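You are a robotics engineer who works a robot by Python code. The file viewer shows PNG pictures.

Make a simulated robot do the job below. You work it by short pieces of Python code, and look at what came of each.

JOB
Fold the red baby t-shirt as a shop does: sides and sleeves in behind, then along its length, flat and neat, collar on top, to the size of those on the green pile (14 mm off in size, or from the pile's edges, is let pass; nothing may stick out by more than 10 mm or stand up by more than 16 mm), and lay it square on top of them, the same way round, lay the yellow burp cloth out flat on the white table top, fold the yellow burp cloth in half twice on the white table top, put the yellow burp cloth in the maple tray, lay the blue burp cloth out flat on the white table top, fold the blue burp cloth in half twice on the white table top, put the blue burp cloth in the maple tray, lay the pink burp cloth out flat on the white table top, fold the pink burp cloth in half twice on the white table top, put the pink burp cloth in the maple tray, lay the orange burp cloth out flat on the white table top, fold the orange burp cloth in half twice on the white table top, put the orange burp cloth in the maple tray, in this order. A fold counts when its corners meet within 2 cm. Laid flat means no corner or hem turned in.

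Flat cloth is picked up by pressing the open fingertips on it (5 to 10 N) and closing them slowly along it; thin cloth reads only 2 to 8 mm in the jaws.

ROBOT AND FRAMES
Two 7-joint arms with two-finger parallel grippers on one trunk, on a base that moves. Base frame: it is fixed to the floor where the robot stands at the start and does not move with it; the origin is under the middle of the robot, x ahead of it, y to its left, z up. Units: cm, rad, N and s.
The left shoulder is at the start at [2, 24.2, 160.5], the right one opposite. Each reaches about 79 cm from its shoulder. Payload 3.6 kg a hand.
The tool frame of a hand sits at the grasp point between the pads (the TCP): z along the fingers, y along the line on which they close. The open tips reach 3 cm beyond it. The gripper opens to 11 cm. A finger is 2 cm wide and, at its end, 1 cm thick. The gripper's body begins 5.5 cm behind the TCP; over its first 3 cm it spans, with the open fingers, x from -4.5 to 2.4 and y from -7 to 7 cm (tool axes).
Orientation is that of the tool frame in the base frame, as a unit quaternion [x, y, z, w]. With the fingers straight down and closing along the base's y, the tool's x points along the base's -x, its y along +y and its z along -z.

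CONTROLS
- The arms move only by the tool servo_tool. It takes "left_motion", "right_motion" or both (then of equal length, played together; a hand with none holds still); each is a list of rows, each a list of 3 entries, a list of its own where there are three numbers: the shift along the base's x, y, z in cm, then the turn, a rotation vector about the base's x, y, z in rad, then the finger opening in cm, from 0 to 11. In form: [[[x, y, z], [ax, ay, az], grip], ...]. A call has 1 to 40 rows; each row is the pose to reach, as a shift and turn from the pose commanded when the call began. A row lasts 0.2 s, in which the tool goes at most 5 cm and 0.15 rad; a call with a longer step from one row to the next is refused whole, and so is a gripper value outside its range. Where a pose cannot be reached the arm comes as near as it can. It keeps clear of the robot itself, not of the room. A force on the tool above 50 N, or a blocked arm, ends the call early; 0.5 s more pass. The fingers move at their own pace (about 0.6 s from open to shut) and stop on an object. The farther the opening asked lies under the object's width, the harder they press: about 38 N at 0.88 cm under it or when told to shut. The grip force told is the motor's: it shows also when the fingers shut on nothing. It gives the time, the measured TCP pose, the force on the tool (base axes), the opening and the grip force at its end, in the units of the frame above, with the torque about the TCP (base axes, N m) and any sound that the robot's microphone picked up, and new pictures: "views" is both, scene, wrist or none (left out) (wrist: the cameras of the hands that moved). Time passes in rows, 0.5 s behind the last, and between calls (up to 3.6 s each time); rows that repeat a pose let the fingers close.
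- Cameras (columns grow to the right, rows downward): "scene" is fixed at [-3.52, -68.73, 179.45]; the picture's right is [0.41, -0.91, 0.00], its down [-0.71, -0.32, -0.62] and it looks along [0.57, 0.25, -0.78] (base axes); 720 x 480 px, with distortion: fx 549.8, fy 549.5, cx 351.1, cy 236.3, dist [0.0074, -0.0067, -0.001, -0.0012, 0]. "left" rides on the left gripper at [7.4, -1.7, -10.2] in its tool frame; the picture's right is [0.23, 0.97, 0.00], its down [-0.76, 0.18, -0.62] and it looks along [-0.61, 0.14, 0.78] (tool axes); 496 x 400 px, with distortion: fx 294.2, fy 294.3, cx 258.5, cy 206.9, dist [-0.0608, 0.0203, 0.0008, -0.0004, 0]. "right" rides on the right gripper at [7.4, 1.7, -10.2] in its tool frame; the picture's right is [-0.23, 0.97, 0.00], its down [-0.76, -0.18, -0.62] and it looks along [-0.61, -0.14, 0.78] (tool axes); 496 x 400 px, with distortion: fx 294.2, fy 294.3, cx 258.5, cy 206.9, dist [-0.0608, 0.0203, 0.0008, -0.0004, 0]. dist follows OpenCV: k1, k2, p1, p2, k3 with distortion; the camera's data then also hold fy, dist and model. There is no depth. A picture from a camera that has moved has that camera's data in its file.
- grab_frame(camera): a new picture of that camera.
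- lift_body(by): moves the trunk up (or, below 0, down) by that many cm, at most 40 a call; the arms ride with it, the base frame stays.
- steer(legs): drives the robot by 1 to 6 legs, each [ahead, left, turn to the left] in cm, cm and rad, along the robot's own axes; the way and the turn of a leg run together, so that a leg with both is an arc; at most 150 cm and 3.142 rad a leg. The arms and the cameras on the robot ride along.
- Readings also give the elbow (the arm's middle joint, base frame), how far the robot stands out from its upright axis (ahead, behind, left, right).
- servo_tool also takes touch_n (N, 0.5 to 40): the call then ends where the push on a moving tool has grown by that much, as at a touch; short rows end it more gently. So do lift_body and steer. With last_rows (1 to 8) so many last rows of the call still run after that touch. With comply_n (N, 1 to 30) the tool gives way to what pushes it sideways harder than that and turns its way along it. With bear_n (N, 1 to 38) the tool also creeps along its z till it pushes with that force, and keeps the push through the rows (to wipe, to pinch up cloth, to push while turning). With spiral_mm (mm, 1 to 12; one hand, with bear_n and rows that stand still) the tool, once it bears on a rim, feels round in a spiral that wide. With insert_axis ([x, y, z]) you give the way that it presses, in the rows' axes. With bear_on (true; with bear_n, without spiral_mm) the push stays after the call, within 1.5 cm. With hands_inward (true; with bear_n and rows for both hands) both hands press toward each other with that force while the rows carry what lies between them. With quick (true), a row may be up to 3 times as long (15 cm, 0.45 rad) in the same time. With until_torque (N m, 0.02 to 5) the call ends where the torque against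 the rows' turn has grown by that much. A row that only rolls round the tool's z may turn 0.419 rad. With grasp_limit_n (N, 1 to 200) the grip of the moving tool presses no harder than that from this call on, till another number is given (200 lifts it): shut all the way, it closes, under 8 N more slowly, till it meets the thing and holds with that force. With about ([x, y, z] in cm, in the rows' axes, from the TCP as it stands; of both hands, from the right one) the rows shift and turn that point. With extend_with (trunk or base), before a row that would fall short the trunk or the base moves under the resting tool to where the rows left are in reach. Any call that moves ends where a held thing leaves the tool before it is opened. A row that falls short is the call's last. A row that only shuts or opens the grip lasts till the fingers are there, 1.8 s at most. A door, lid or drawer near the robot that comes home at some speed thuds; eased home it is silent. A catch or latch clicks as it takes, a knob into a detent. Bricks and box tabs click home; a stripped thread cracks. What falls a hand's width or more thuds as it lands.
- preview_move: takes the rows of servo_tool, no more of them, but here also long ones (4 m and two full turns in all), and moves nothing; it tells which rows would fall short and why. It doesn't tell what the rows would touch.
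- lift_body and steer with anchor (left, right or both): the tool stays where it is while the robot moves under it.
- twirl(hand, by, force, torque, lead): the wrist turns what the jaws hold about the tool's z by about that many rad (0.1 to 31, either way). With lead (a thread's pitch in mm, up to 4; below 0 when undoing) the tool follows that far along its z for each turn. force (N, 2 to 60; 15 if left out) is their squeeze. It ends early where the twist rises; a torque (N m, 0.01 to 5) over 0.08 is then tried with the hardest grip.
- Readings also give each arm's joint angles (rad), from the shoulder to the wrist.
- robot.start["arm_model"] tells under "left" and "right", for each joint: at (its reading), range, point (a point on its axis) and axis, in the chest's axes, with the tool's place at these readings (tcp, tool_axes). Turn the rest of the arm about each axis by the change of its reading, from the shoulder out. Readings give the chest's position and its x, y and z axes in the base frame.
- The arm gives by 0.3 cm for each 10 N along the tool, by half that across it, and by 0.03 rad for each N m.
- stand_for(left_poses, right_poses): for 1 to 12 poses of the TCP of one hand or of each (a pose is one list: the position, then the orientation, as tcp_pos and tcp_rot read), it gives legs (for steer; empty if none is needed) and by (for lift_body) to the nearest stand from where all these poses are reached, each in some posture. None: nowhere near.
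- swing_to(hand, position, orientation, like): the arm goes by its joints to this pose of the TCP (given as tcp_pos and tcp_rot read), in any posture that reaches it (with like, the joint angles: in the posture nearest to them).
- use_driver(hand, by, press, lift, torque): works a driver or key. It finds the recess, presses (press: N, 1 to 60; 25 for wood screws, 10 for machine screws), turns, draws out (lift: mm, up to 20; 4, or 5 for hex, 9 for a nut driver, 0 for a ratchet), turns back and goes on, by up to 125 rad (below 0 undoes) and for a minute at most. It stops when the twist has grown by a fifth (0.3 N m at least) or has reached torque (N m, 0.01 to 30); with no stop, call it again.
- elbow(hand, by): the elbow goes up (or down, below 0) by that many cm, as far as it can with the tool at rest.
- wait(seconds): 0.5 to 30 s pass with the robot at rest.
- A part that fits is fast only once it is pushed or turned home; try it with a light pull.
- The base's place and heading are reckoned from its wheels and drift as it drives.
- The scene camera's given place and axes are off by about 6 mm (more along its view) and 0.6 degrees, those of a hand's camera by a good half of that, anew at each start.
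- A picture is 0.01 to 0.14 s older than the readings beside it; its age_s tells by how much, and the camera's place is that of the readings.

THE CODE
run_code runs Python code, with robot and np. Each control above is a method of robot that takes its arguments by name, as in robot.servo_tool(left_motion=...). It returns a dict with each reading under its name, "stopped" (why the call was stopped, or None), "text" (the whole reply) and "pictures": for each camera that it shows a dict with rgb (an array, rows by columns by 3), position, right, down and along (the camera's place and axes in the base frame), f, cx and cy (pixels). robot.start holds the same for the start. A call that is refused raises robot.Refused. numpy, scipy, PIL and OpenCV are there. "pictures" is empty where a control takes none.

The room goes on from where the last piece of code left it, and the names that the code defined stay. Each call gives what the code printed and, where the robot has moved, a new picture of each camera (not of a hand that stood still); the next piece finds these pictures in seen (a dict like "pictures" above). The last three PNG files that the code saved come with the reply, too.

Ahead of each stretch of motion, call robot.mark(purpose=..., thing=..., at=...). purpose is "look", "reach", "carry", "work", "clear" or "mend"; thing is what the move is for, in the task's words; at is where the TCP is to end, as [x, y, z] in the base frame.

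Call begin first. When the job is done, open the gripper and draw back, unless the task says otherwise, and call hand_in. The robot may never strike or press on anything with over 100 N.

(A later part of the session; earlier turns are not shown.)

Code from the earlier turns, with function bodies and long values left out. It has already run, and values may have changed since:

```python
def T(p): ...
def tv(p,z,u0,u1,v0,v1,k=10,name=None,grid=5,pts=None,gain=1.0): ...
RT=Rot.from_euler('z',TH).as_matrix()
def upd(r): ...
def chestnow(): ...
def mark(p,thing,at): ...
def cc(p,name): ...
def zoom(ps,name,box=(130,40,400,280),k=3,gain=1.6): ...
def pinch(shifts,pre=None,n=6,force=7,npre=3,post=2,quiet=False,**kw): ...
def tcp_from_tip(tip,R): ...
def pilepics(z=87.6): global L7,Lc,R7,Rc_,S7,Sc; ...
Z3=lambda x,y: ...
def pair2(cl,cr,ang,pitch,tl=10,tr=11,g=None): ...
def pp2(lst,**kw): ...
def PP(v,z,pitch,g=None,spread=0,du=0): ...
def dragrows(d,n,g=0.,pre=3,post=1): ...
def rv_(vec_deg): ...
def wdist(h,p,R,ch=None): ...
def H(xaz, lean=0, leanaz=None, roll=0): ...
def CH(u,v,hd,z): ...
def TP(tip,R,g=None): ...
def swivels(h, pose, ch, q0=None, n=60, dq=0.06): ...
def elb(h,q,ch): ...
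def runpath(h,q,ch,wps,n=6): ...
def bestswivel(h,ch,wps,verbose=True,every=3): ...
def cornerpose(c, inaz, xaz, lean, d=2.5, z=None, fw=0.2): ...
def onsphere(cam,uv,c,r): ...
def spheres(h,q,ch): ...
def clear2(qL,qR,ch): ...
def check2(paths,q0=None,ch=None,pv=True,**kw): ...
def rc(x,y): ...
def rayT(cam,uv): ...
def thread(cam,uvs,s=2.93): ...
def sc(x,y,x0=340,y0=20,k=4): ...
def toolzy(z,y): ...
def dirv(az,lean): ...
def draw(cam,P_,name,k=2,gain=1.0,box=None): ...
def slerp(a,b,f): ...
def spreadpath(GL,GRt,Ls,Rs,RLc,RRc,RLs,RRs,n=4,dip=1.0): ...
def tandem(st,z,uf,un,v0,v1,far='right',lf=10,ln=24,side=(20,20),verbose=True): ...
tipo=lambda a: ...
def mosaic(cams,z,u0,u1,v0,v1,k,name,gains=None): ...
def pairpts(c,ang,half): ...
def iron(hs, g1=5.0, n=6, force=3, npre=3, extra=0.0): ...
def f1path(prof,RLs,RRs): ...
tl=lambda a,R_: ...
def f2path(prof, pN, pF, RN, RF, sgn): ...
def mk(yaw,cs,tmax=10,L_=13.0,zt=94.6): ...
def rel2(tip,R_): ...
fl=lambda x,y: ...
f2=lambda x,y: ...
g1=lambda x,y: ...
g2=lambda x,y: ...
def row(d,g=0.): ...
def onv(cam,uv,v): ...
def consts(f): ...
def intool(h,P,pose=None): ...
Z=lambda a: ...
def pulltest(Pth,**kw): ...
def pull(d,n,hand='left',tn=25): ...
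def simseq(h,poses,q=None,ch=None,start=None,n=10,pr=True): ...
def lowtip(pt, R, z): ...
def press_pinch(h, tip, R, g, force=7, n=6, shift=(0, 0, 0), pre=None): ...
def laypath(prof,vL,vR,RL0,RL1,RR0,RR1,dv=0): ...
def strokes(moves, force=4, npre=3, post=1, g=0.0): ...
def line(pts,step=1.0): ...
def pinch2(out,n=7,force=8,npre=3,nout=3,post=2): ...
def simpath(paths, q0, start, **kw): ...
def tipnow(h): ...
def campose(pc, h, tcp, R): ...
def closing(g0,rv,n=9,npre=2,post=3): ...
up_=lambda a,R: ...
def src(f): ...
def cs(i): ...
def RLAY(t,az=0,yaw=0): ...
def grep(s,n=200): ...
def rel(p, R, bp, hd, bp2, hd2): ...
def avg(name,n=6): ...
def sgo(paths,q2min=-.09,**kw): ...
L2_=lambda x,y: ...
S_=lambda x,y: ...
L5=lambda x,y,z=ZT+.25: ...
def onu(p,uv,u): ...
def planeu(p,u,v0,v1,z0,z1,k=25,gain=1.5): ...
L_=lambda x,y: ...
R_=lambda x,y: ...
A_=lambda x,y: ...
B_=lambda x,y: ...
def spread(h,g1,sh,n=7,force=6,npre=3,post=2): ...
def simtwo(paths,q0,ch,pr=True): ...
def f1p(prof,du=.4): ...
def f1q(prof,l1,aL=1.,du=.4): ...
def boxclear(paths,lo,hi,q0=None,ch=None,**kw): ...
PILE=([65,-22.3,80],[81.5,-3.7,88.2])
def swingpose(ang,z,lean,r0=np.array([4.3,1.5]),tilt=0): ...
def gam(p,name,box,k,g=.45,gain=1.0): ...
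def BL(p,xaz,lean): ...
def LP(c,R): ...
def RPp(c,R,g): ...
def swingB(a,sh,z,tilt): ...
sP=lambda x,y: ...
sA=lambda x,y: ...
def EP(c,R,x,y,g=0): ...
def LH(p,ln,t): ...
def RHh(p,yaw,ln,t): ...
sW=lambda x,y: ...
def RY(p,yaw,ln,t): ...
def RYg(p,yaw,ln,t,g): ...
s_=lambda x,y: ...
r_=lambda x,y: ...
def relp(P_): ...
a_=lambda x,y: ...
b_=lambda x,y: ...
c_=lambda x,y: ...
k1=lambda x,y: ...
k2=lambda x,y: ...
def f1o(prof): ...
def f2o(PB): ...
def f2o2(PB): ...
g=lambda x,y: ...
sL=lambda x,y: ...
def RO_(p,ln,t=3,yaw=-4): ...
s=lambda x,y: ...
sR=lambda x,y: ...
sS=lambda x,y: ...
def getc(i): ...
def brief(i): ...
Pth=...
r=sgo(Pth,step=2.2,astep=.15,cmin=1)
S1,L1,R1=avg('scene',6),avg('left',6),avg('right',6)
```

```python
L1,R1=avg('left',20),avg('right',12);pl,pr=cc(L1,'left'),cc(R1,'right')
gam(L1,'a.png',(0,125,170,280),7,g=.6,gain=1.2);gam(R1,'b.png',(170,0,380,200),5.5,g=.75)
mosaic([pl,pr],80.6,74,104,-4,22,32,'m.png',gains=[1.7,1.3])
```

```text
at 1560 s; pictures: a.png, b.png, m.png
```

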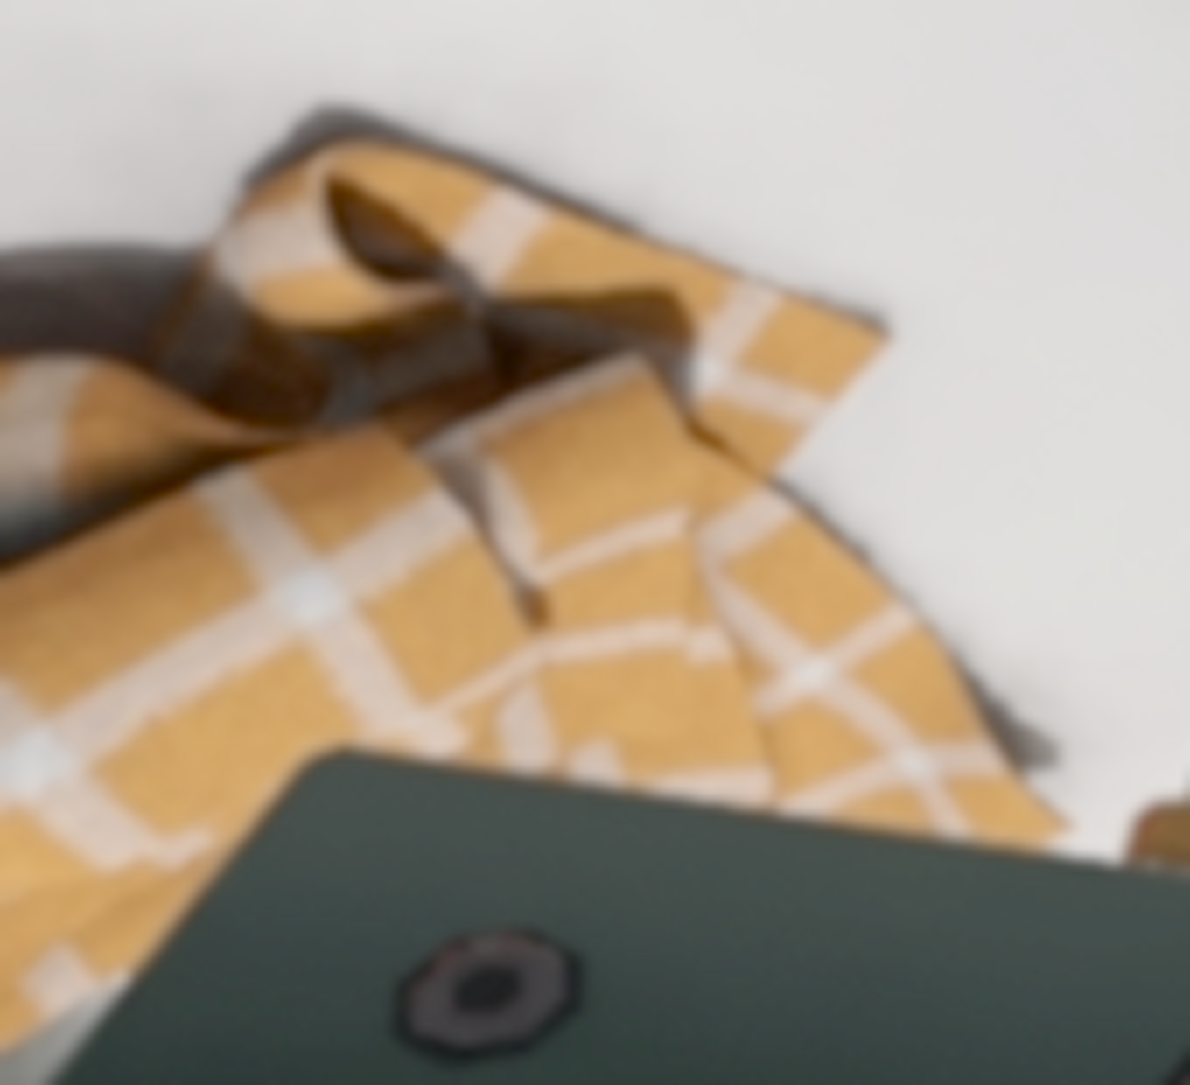

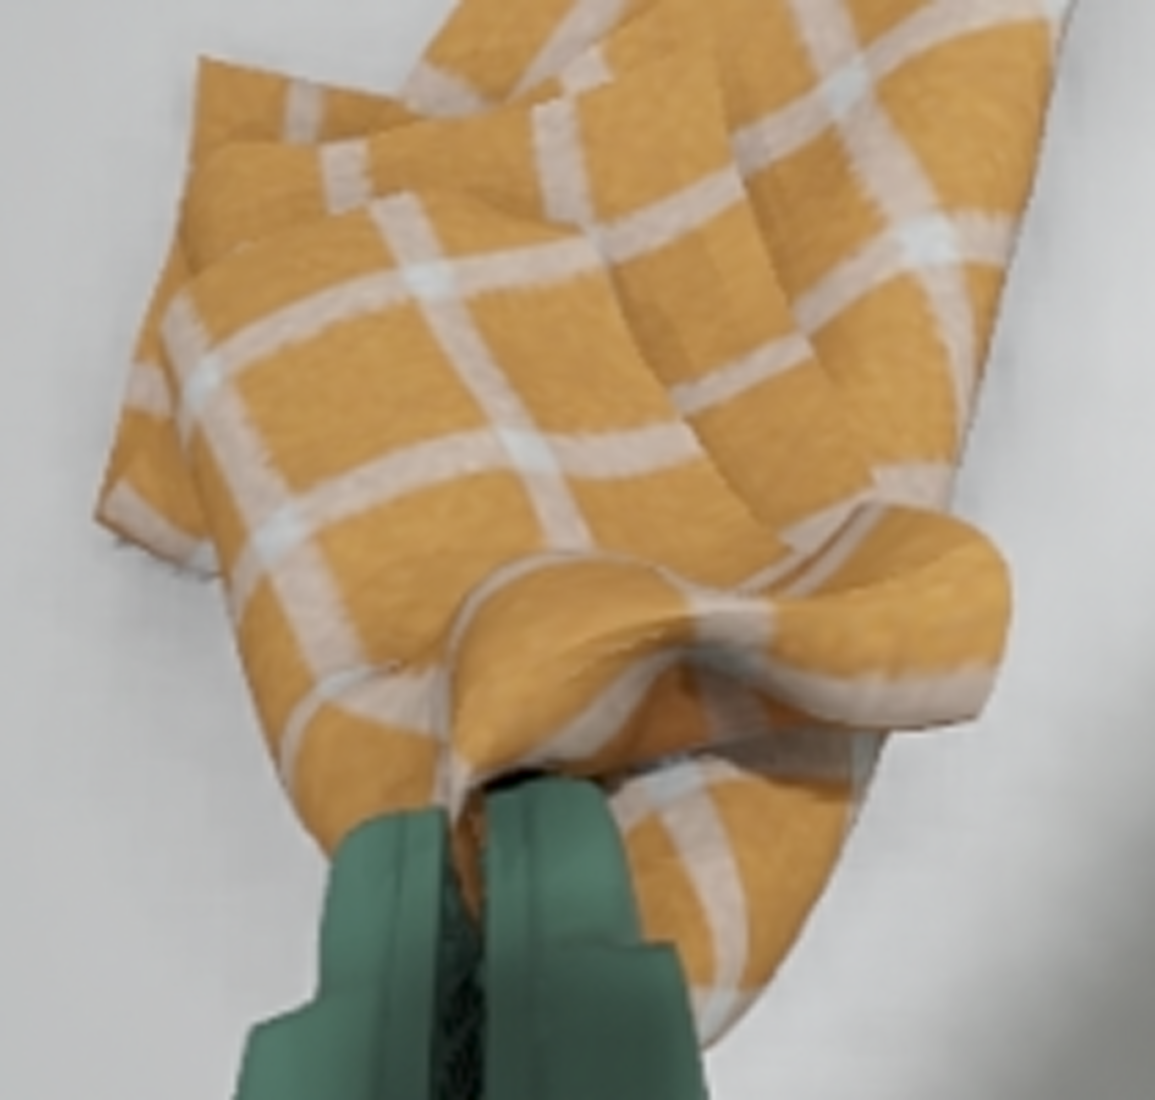

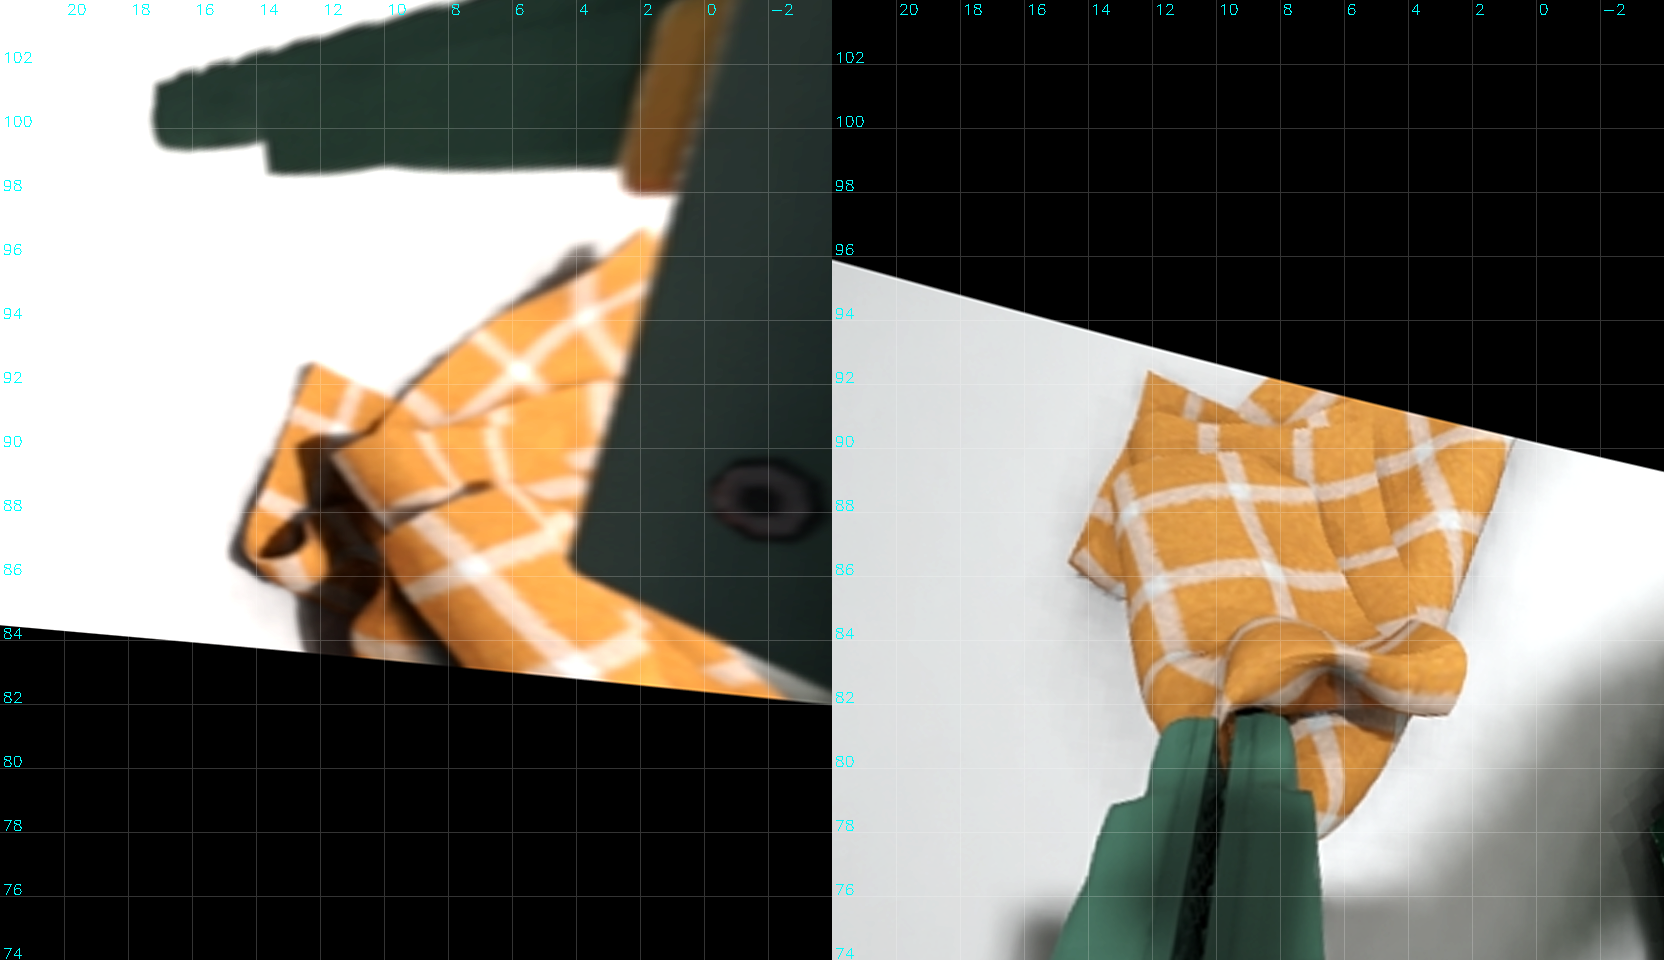

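```python
RK=H(-15,12,0);tK=np.array([91.0,13.0,80.9])
Pth={'left':[TP([96,20,90],H(62,20,0),3.4),TP([94,16.5,88],H(22,16,0),3.4),TP(tK+[0,.6,4.8],RK,3.4)],
     'right':[TP([80,6.5,90],H(2,34,16),0),TP([80,5.5,92],H(2,34,22),0),TP([80,4.5,93],H(2,34,28),0)]}
q=check2(Pth,step=2.6,astep=.15,pv=False);print(boxclear(Pth,*PILE))
o=simtwo({'left':[TP(tK,RK)],'right':[Pth['right'][-1]]},q,chestnow())
```

```text
left q_end [ 0.94  0.16 -1.13  1.41  1.27 -1.86 -2.08] elb [ 63.8  31.6 105.8] | arm max v 38.7, elbow min z 104.3, q2min 0.16 q4min 1.40 q6 -1.88..-1.85 err 0.0
  right q_end [ 1.52  0.34 -2.01  2.29  1.13 -1.82 -0.18] elb [ 86.2 -23.  119.9] | arm max v 13.8, elbow min z 117.4, q2min 0.11 q4min 2.03 q6 -1.92..-1.82 err 0.0
  clearance 3.4 (19, 23) row 15
{'left': (12.8, 17, 19), 'right': (6.5, 0, 19)}
   l [90.4 13.  83.8] q [ 0.89  0.13 -1.17  1.29  1.14 -1.69 -2.18] elb [ 63.  30. 105.] maxv 37.4 marg 0.53 q4min 1.29 err 0.0
   r [78.5  3.7 95.5] q [ 1.52  0.34 -2.01  2.29  1.13 -1.82 -0.18] elb [ 86. -23. 120.] maxv 9.2 marg 0.23 q4min 2.29 err 0.0
   clear [np.float64(3.7)]
at 1560 s; pictures: none, as the robot has not moved
```

```python
mark('mend','orange burp cloth',tcp_from_tip(tK,RK))
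r=sgo(Pth,step=2.6,astep=.15,cmin=1)
L1,R1=avg('left',10),avg('right',8);pl,pr=cc(L1,'left'),cc(R1,'right')
zoom([L1,R1],'a.png',box=(60,0,460,280),k=2.4,gain=1.6)
mosaic([pl,pr],80.4,78,102,-4,20,38,'m.png',gains=[1.7,1.3])
```

```text
t=1563.9 stopped: None
  > stops so far: 4, the hardest at 51 N
  left [90.66 13.79 88.57] z [ 0.2   0.   -0.98] F [0.06 0.42 0.6 ] op 3.39 0.0 elb [ 63.69  31.22 105.88] q [ 0.94  0.16 -1.12  1.4   1.27 -1.87 -2.09]
  right [78.7   3.51 95.56] z [ 0.49  0.26 -0.83] F [ 0.96 -0.29 -1.1 ] op 0.21 35.0 elb [ 86.12 -23.23 120.  ] q [ 1.51  0.35 -2.01  2.29  1.13 -1.8  -0.19]
at 1564 s; pictures: scene, right, left, a.png, m.png
```

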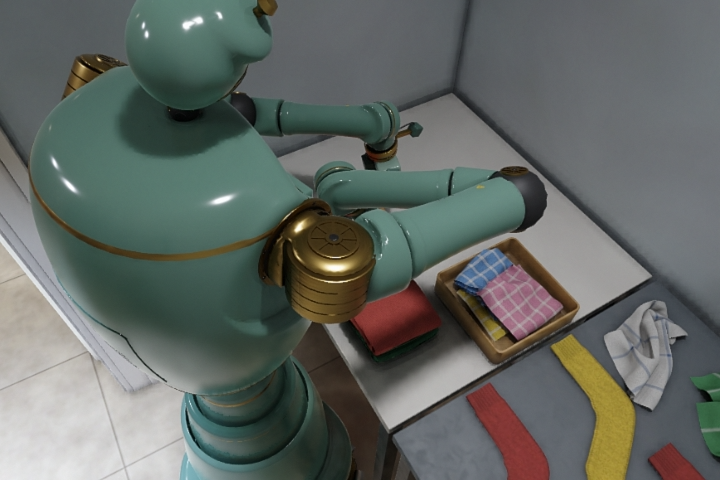

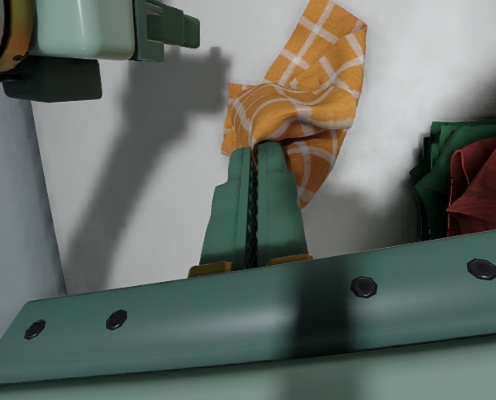

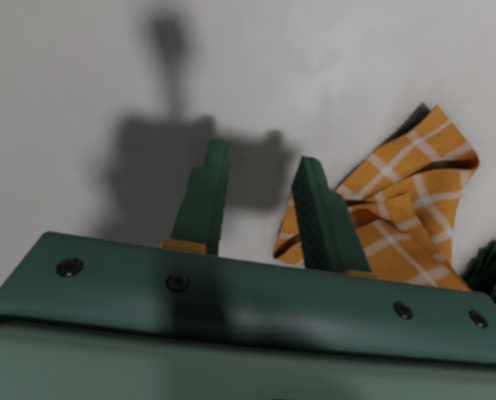

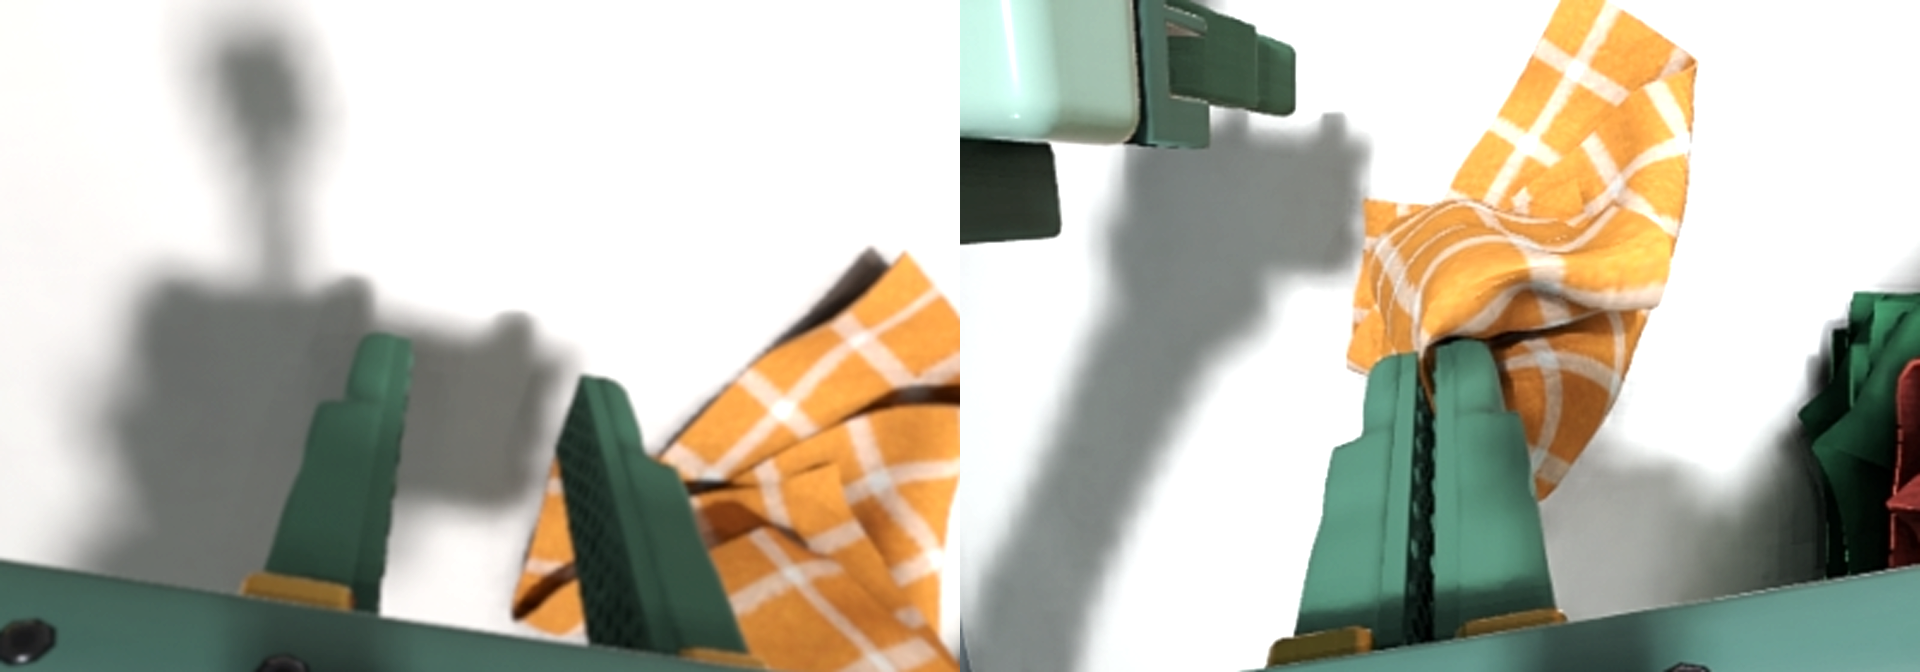

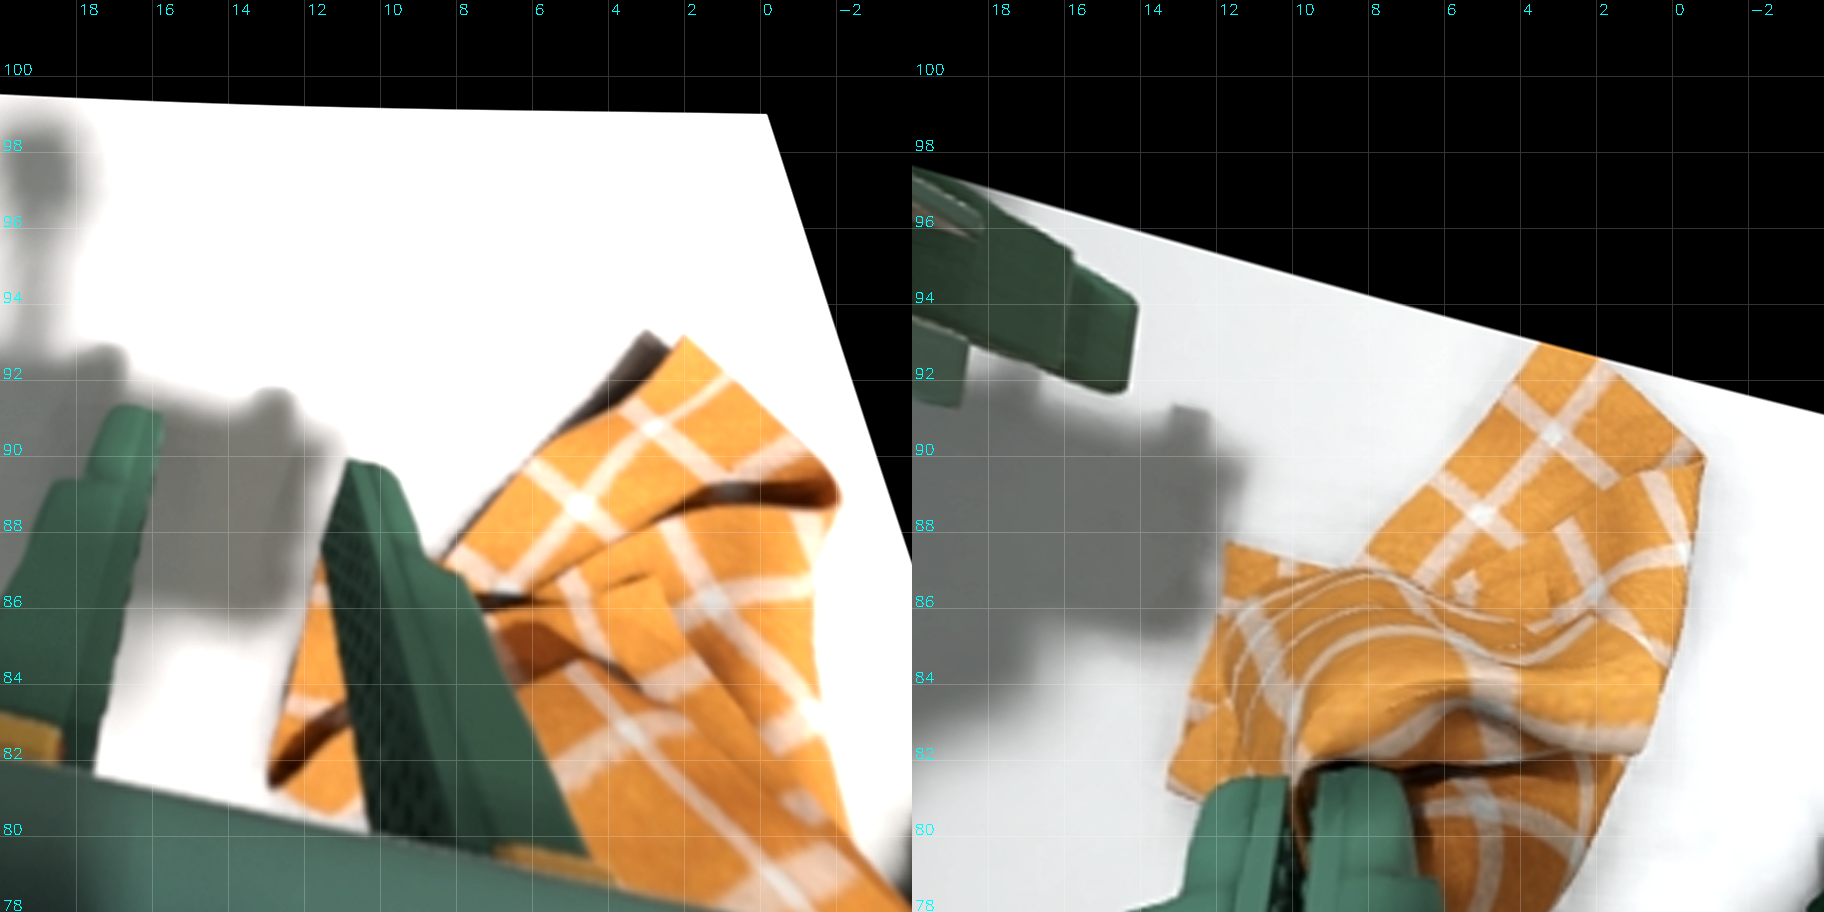

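```python
RK=H(-14,3,0);tK=np.array([86.2,11.5,80.3])
Pth={'left':[TP(tK+[1,1.2,2.6],RK,3.0),TP(tK+[.1,.25,.7],RK,3.0)]}
q=check2(Pth,step=1.8,pv=False)
r=sgo(Pth,step=1.8,cmin=0)
L1,R1=avg('left',10),avg('right',8);pl,pr=cc(L1,'left'),cc(R1,'right')
gam(L1,'a.png',(180,70,400,260),5.5,g=.6);gam(R1,'b.png',(170,0,380,200),5,g=.75)
```

```text
left q_end [ 0.87  0.13 -1.17  1.36  1.33 -1.91 -2.02] elb [ 62.7  30.  104. ] | arm max v 37.4, elbow min z 104.0, q2min 0.13 q4min 1.36 q6 -1.95..-1.88 err 0.0
  clearance 0.5 (19, 23) row 5
t=1565.7 stopped: None
  > stops so far: 4, the hardest at 51 N
  left [85.99 11.9  83.9 ] z [ 0.05 -0.   -1.  ] F [ 0.37  1.02 -0.4 ] op 3.02 0.1 elb [ 62.8   30.14 104.27] q [ 0.87  0.13 -1.17  1.36  1.33 -1.91 -2.02]
  right [78.68  3.62 95.52] z [ 0.49  0.26 -0.83] F [-0.1  0.3  0.5] op 0.21 34.7 elb [ 86.33 -23.23 119.95] q [ 1.52  0.35 -2.01  2.29  1.13 -1.81 -0.19]
at 1566 s; pictures: scene, left, a.png, b.png
```

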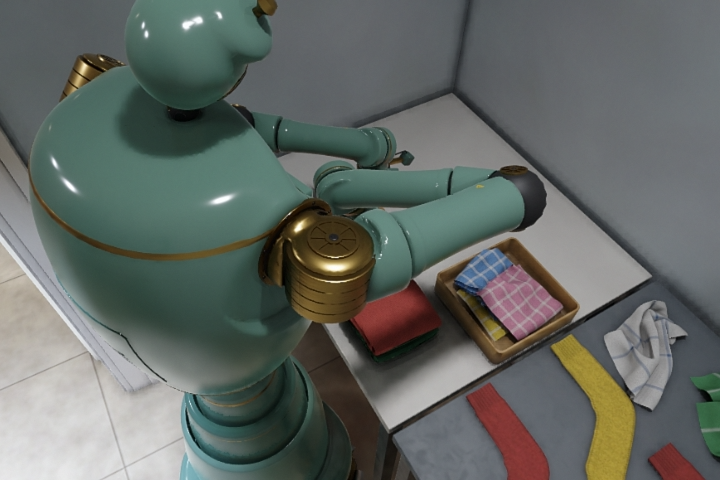

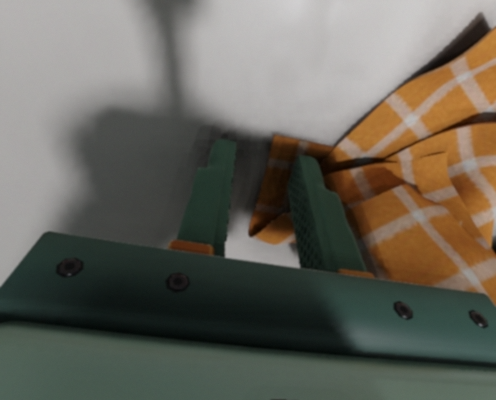

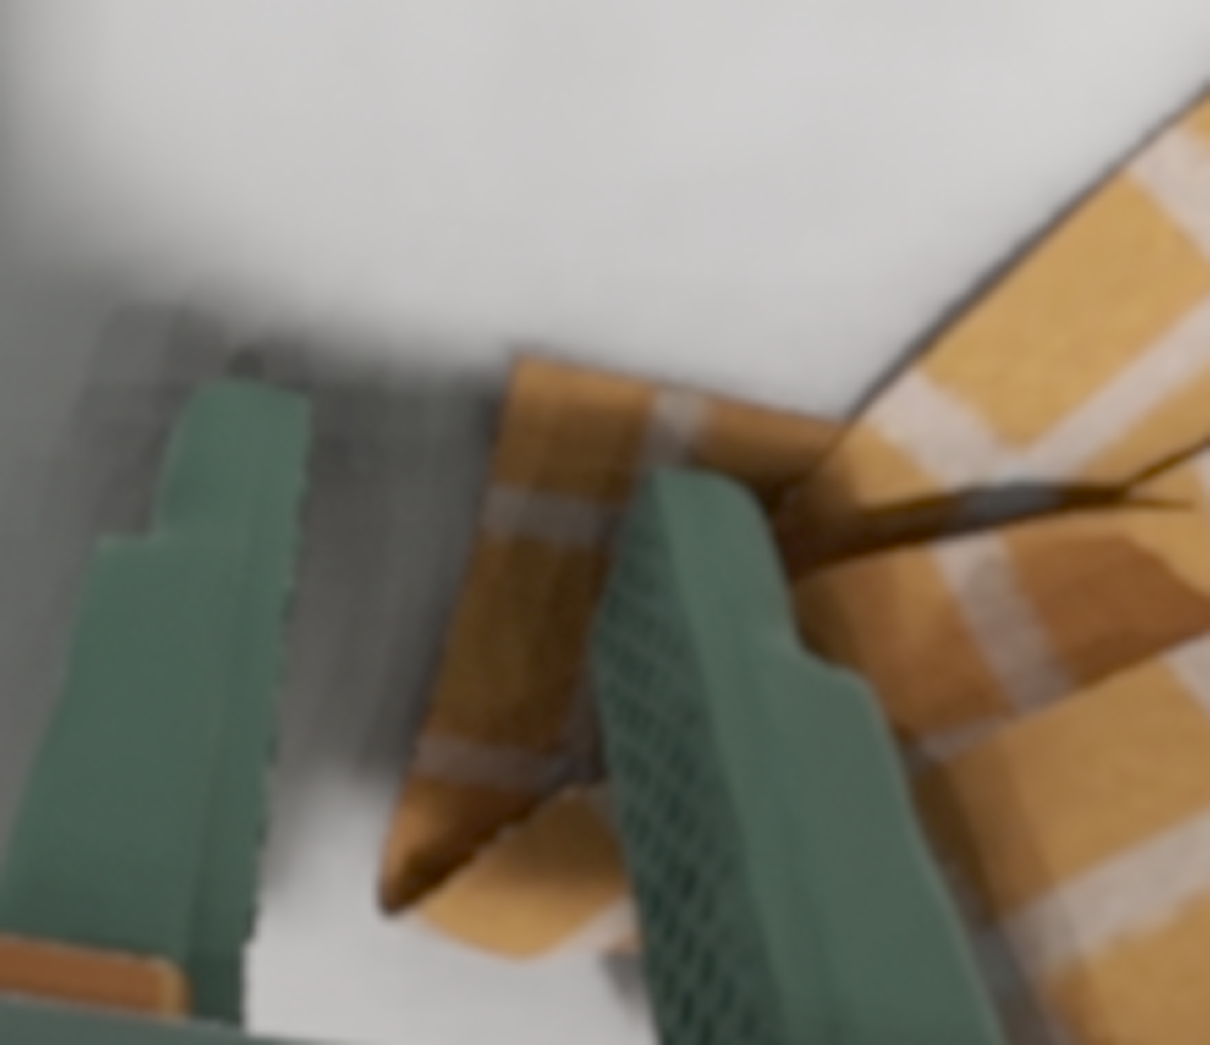

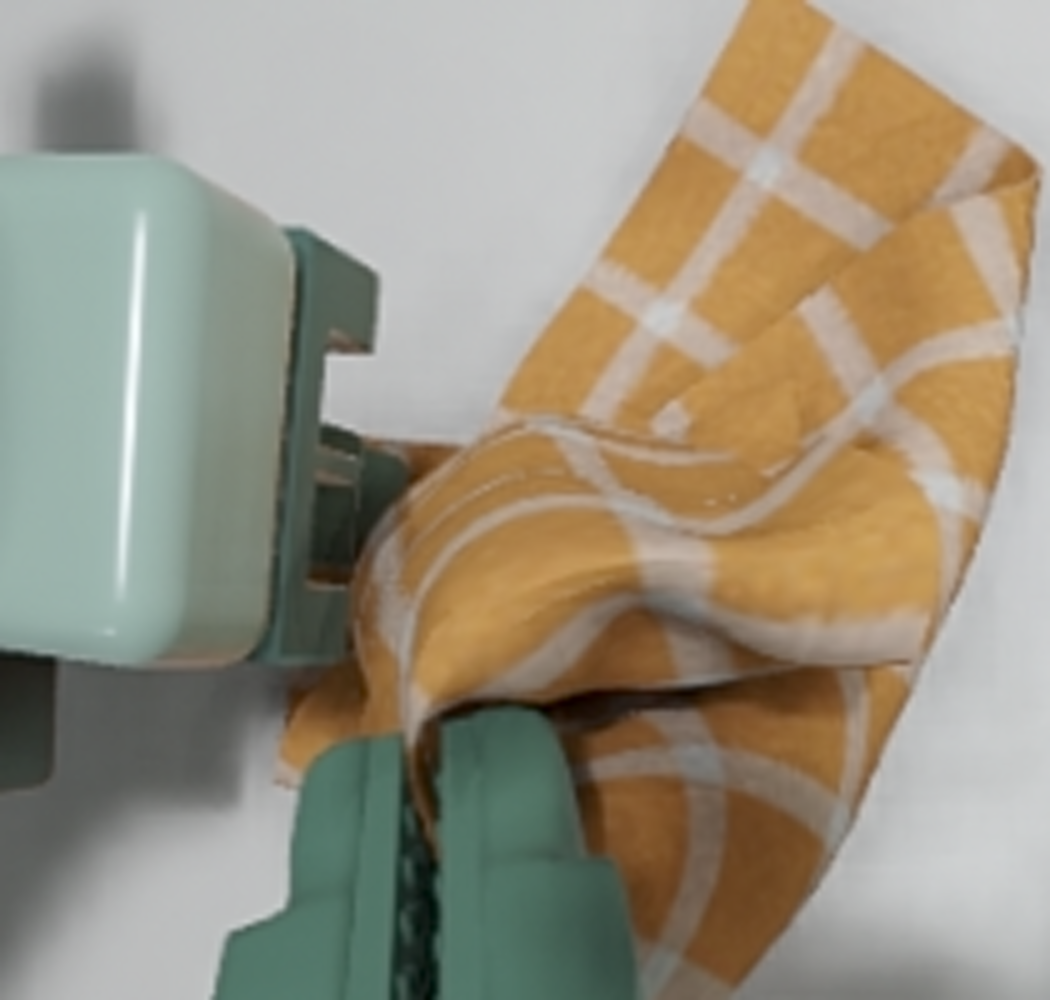

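```python
tK=np.array([86.1,11.3,80.3])
r=sgo({'left':[TP(tK,RK,3.0)]},step=.8,cmin=-.5,quiet=True)
r=pinch({'left':[-.15,-.6,0]},force=8,n=7)
t0=tipnow('left')
r=sgo({'left':[TP(t0+[.1,.3,1.0],RK,0),TP(t0+[1.2,2.5,3.0],RK,0)]},step=[.5,1.2],cmin=-.5)
L1=avg('left',8);gam(L1,'a.png',(180,70,430,260),5,g=.6)
```

```text
t=1570.0 stopped: None
  > stops so far: 4, the hardest at 51 N
  left [85.82 10.52 83.22] z [ 0.06 -0.01 -1.  ] F [0.42 0.44 7.8 ] op 0.0 29.6 elb [ 62.56  29.09 103.82] q [ 0.86  0.1  -1.19  1.34  1.3  -1.88 -2.02]
  right [78.66  3.61 95.5 ] z [ 0.49  0.26 -0.83] F [-0.4  0.2  0.9] op 0.21 35.3 elb [ 86.33 -23.23 119.95] q [ 1.52  0.35 -2.01  2.29  1.13 -1.81 -0.19]
t=1572.1 stopped: None
  > stops so far: 4, the hardest at 51 N
  left [87.09 12.99 86.02] z [ 0.05  0.01 -1.  ] F [ 0.08 -0.44  0.4 ] op 0.0 29.3 elb [ 63.32  30.76 104.97] q [ 0.91  0.14 -1.15  1.37  1.38 -1.96 -2.01]
  right [78.69  3.62 95.49] z [ 0.49  0.26 -0.83] F [-0.24 -0.18 -0.2 ] op 0.21 35.2 elb [ 86.33 -23.23 119.95] q [ 1.52  0.35 -2.01  2.29  1.13 -1.81 -0.19]
at 1572 s; pictures: scene, left, a.png
```

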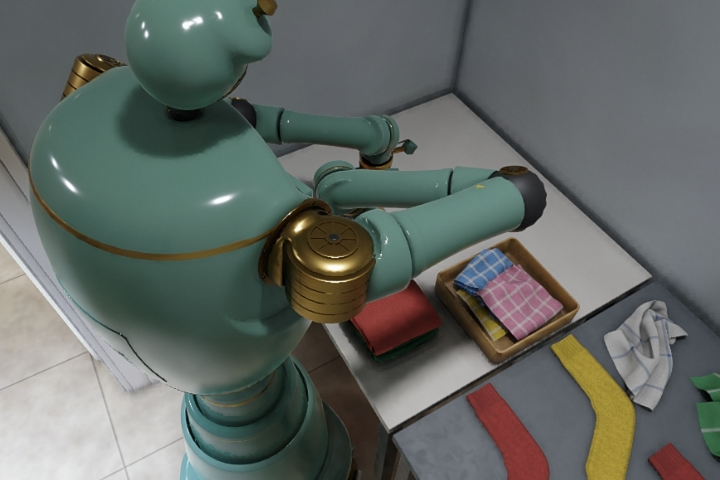

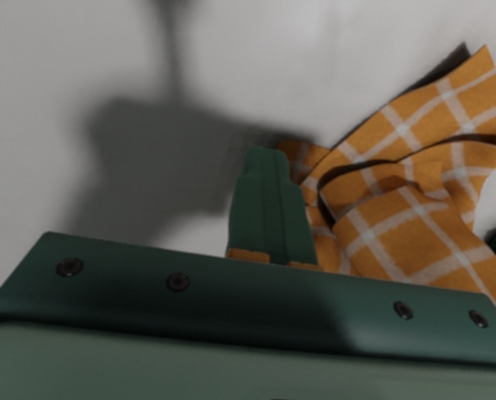

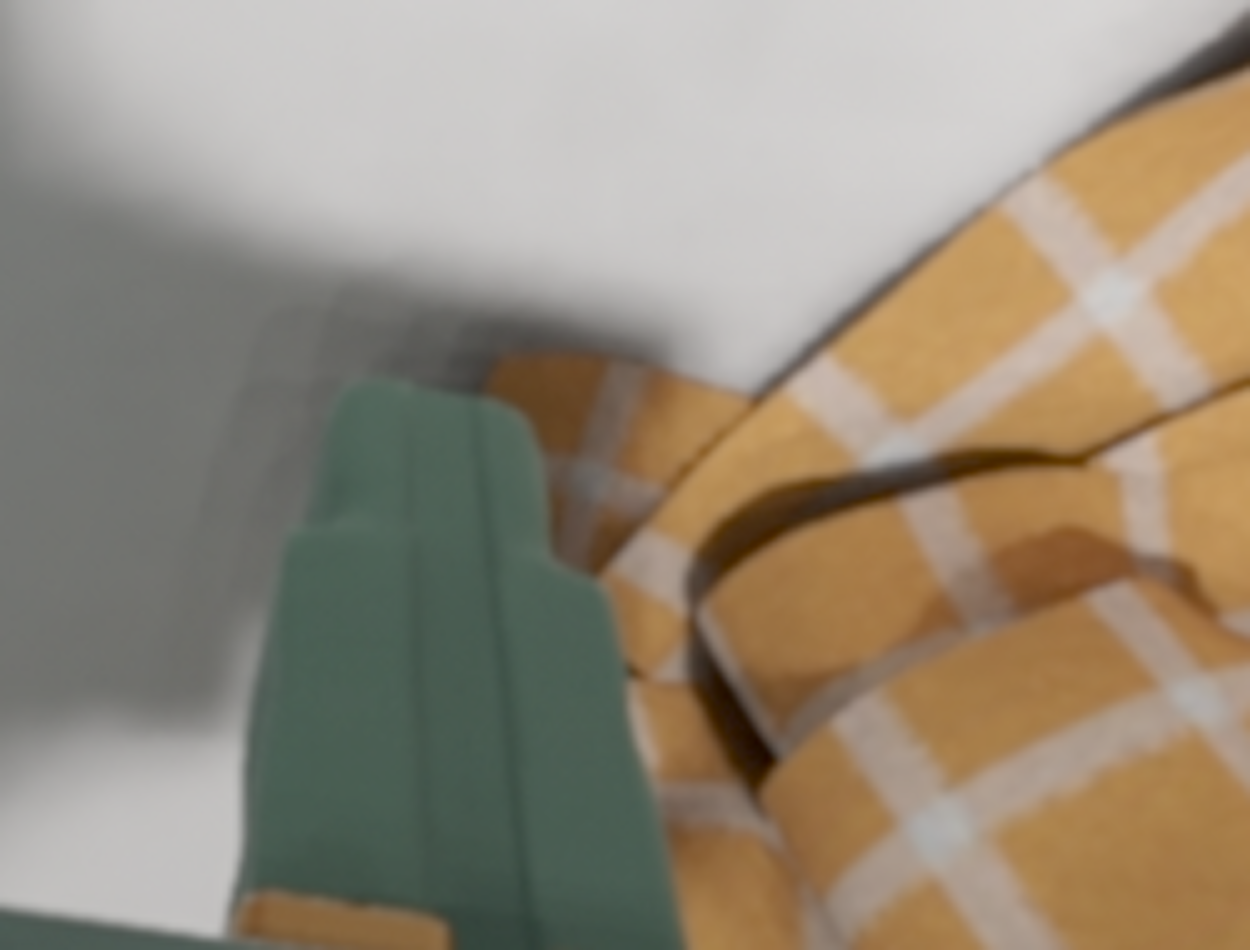

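```python
r=sgo({'left':[TP([86.8,11.8,82.8],RK,3.6)]},step=1.2,cmin=-.5,hold=2,quiet=True)
L1,R1=avg('left',14),avg('right',8);gam(L1,'a.png',(200,90,400,260),6,g=.55);gam(R1,'b.png',(190,40,320,170),7,g=.7)
tv(cc(L1,'left'),80.3,80,92,4,16,70,'m.png',grid=1,gain=2.2)
```

```text
at 1573 s; pictures: scene, left, a.png, b.png, m.png
```

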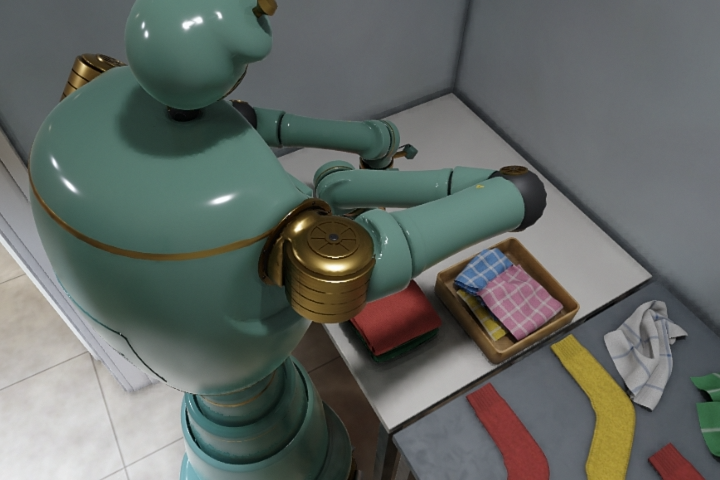

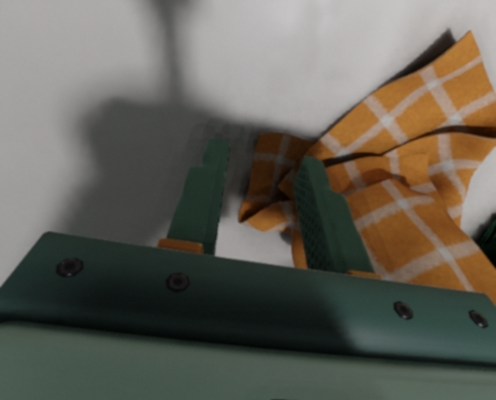

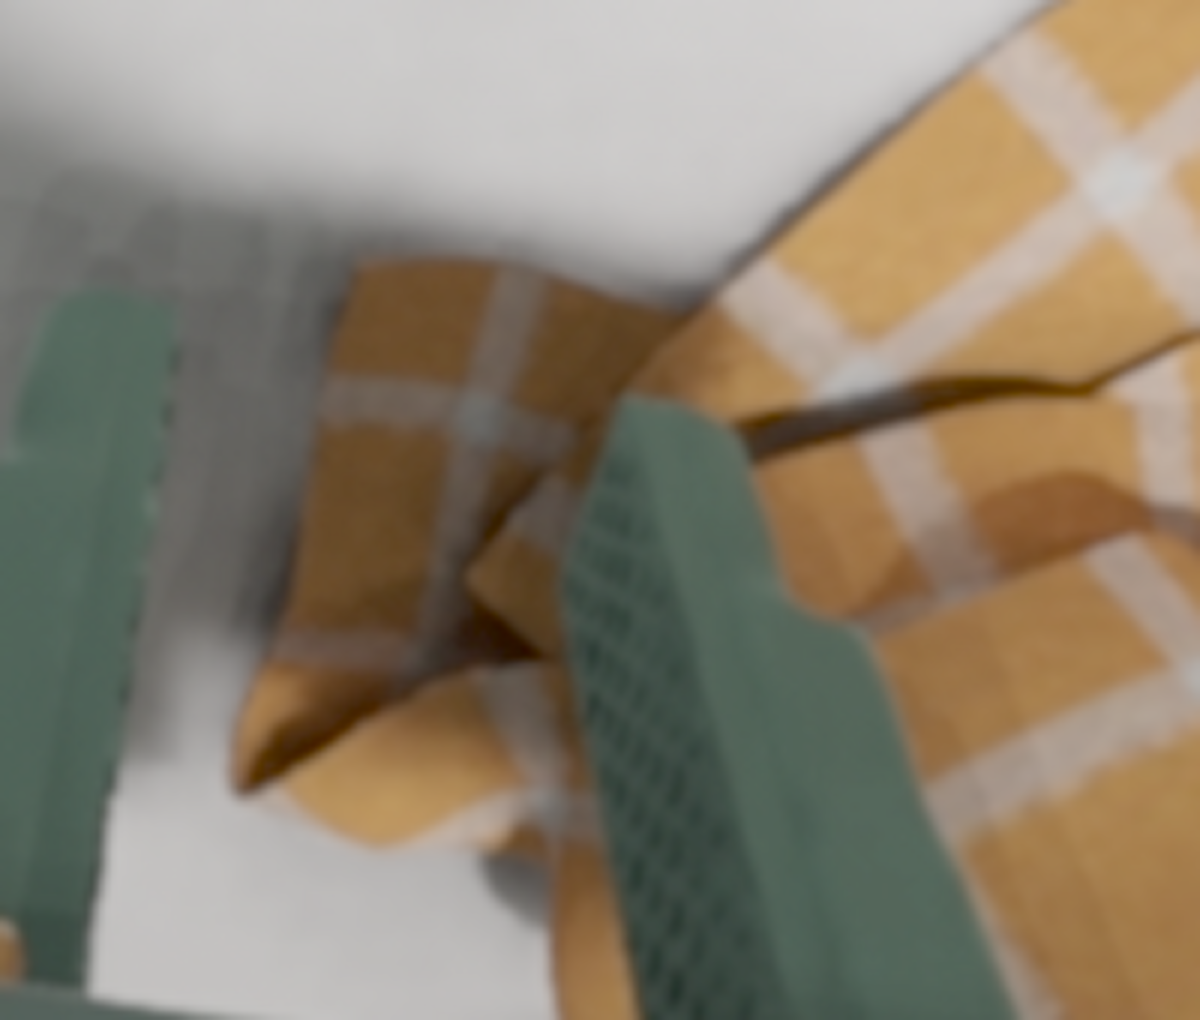

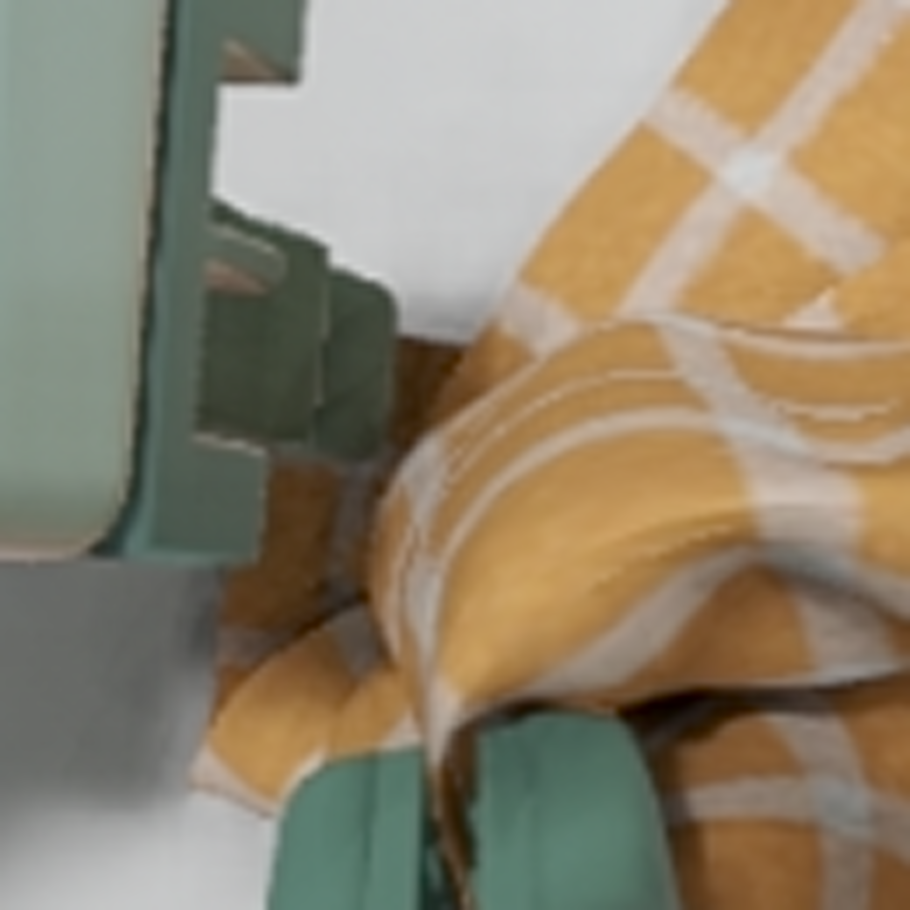

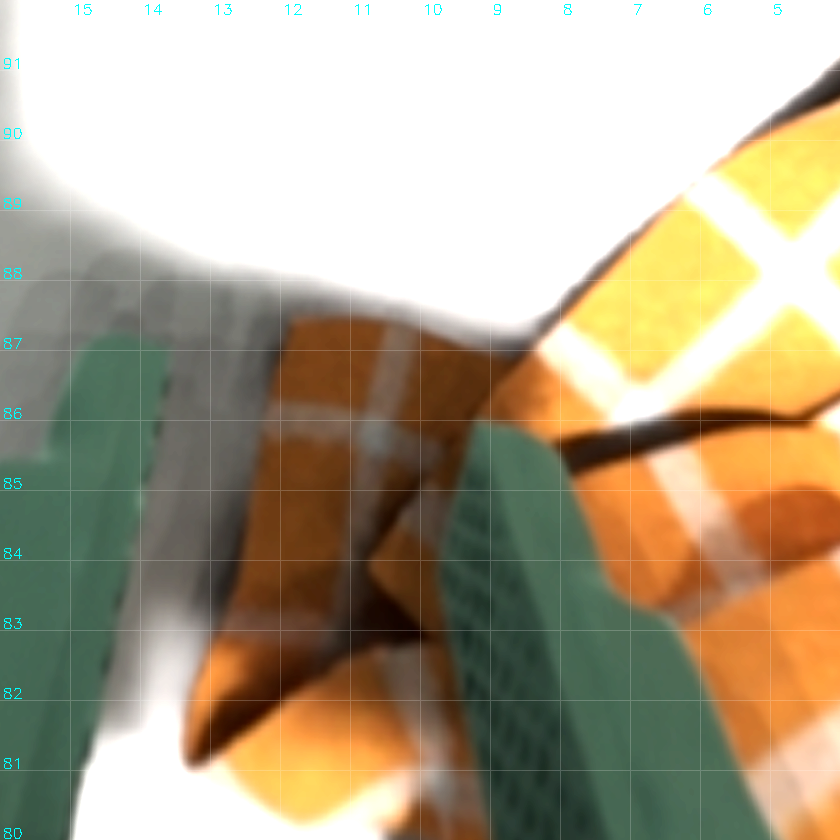

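```python
RD=H(-14,6,76+180)  # inner finger
M=RT.T@RD.as_matrix();print(M.round(2))
if (M[2,1]*np.sign(-M[1,1]))>0: RD=H(-14,6,76);M=RT.T@RD.as_matrix();print(M.round(2))
tD=np.array([86.6,13.5,80.55])
r=sgo({'left':[TP(tD+[0,0,1.0],RD,3.6),TP(tD,RD,3.6)]},step=1.2,cmin=-.5,quiet=True)
r=strokes({'left':line([[2.6,5.2,0]],.45)},force=4.5)
t0=tipnow('left')
r=sgo({'left':[TP(t0+[0,0,1.2],RD,3.6),TP(t0+[.5,-1,4.5],H(0,6,0),3.4)]},step=1.5,cmin=0,quiet=True)
L1,R1=avg('left',10),avg('right',8);pl,pr=cc(L1,'left'),cc(R1,'right')
zoom([L1,R1],'a.png',box=(60,0,460,280),k=2.4,gain=1.6)
mosaic([pl,pr],80.4,78,98,-2,24,36,'m.png',gains=[1.9,1.3])
```

```text
[[ 0.97 -0.24 -0.03]
 [-0.24 -0.96 -0.1 ]
 [-0.    0.1  -0.99]]
[[ 0.97 -0.24  0.03]
 [-0.24 -0.96  0.1 ]
 [ 0.   -0.1  -0.99]]
t=1578.3 stopped: None
  > stops so far: 4, the hardest at 51 N
  left [89.2  18.42 83.4 ] z [ 0.02  0.09 -1.  ] F [ 0.15 -0.88  3.3 ] op 3.6 0.2 elb [ 64.24  31.2  105.93] q [ 0.94  0.15 -1.16  1.18  1.33 -1.88 -2.18]
  right [78.68  3.62 95.49] z [ 0.49  0.26 -0.83] F [ 0.52  0.64 -0.6 ] op 0.21 34.7 elb [ 86.33 -23.23 119.95] q [ 1.52  0.35 -2.01  2.29  1.13 -1.81 -0.19]
at 1580 s; pictures: scene, left, a.png, m.png
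```

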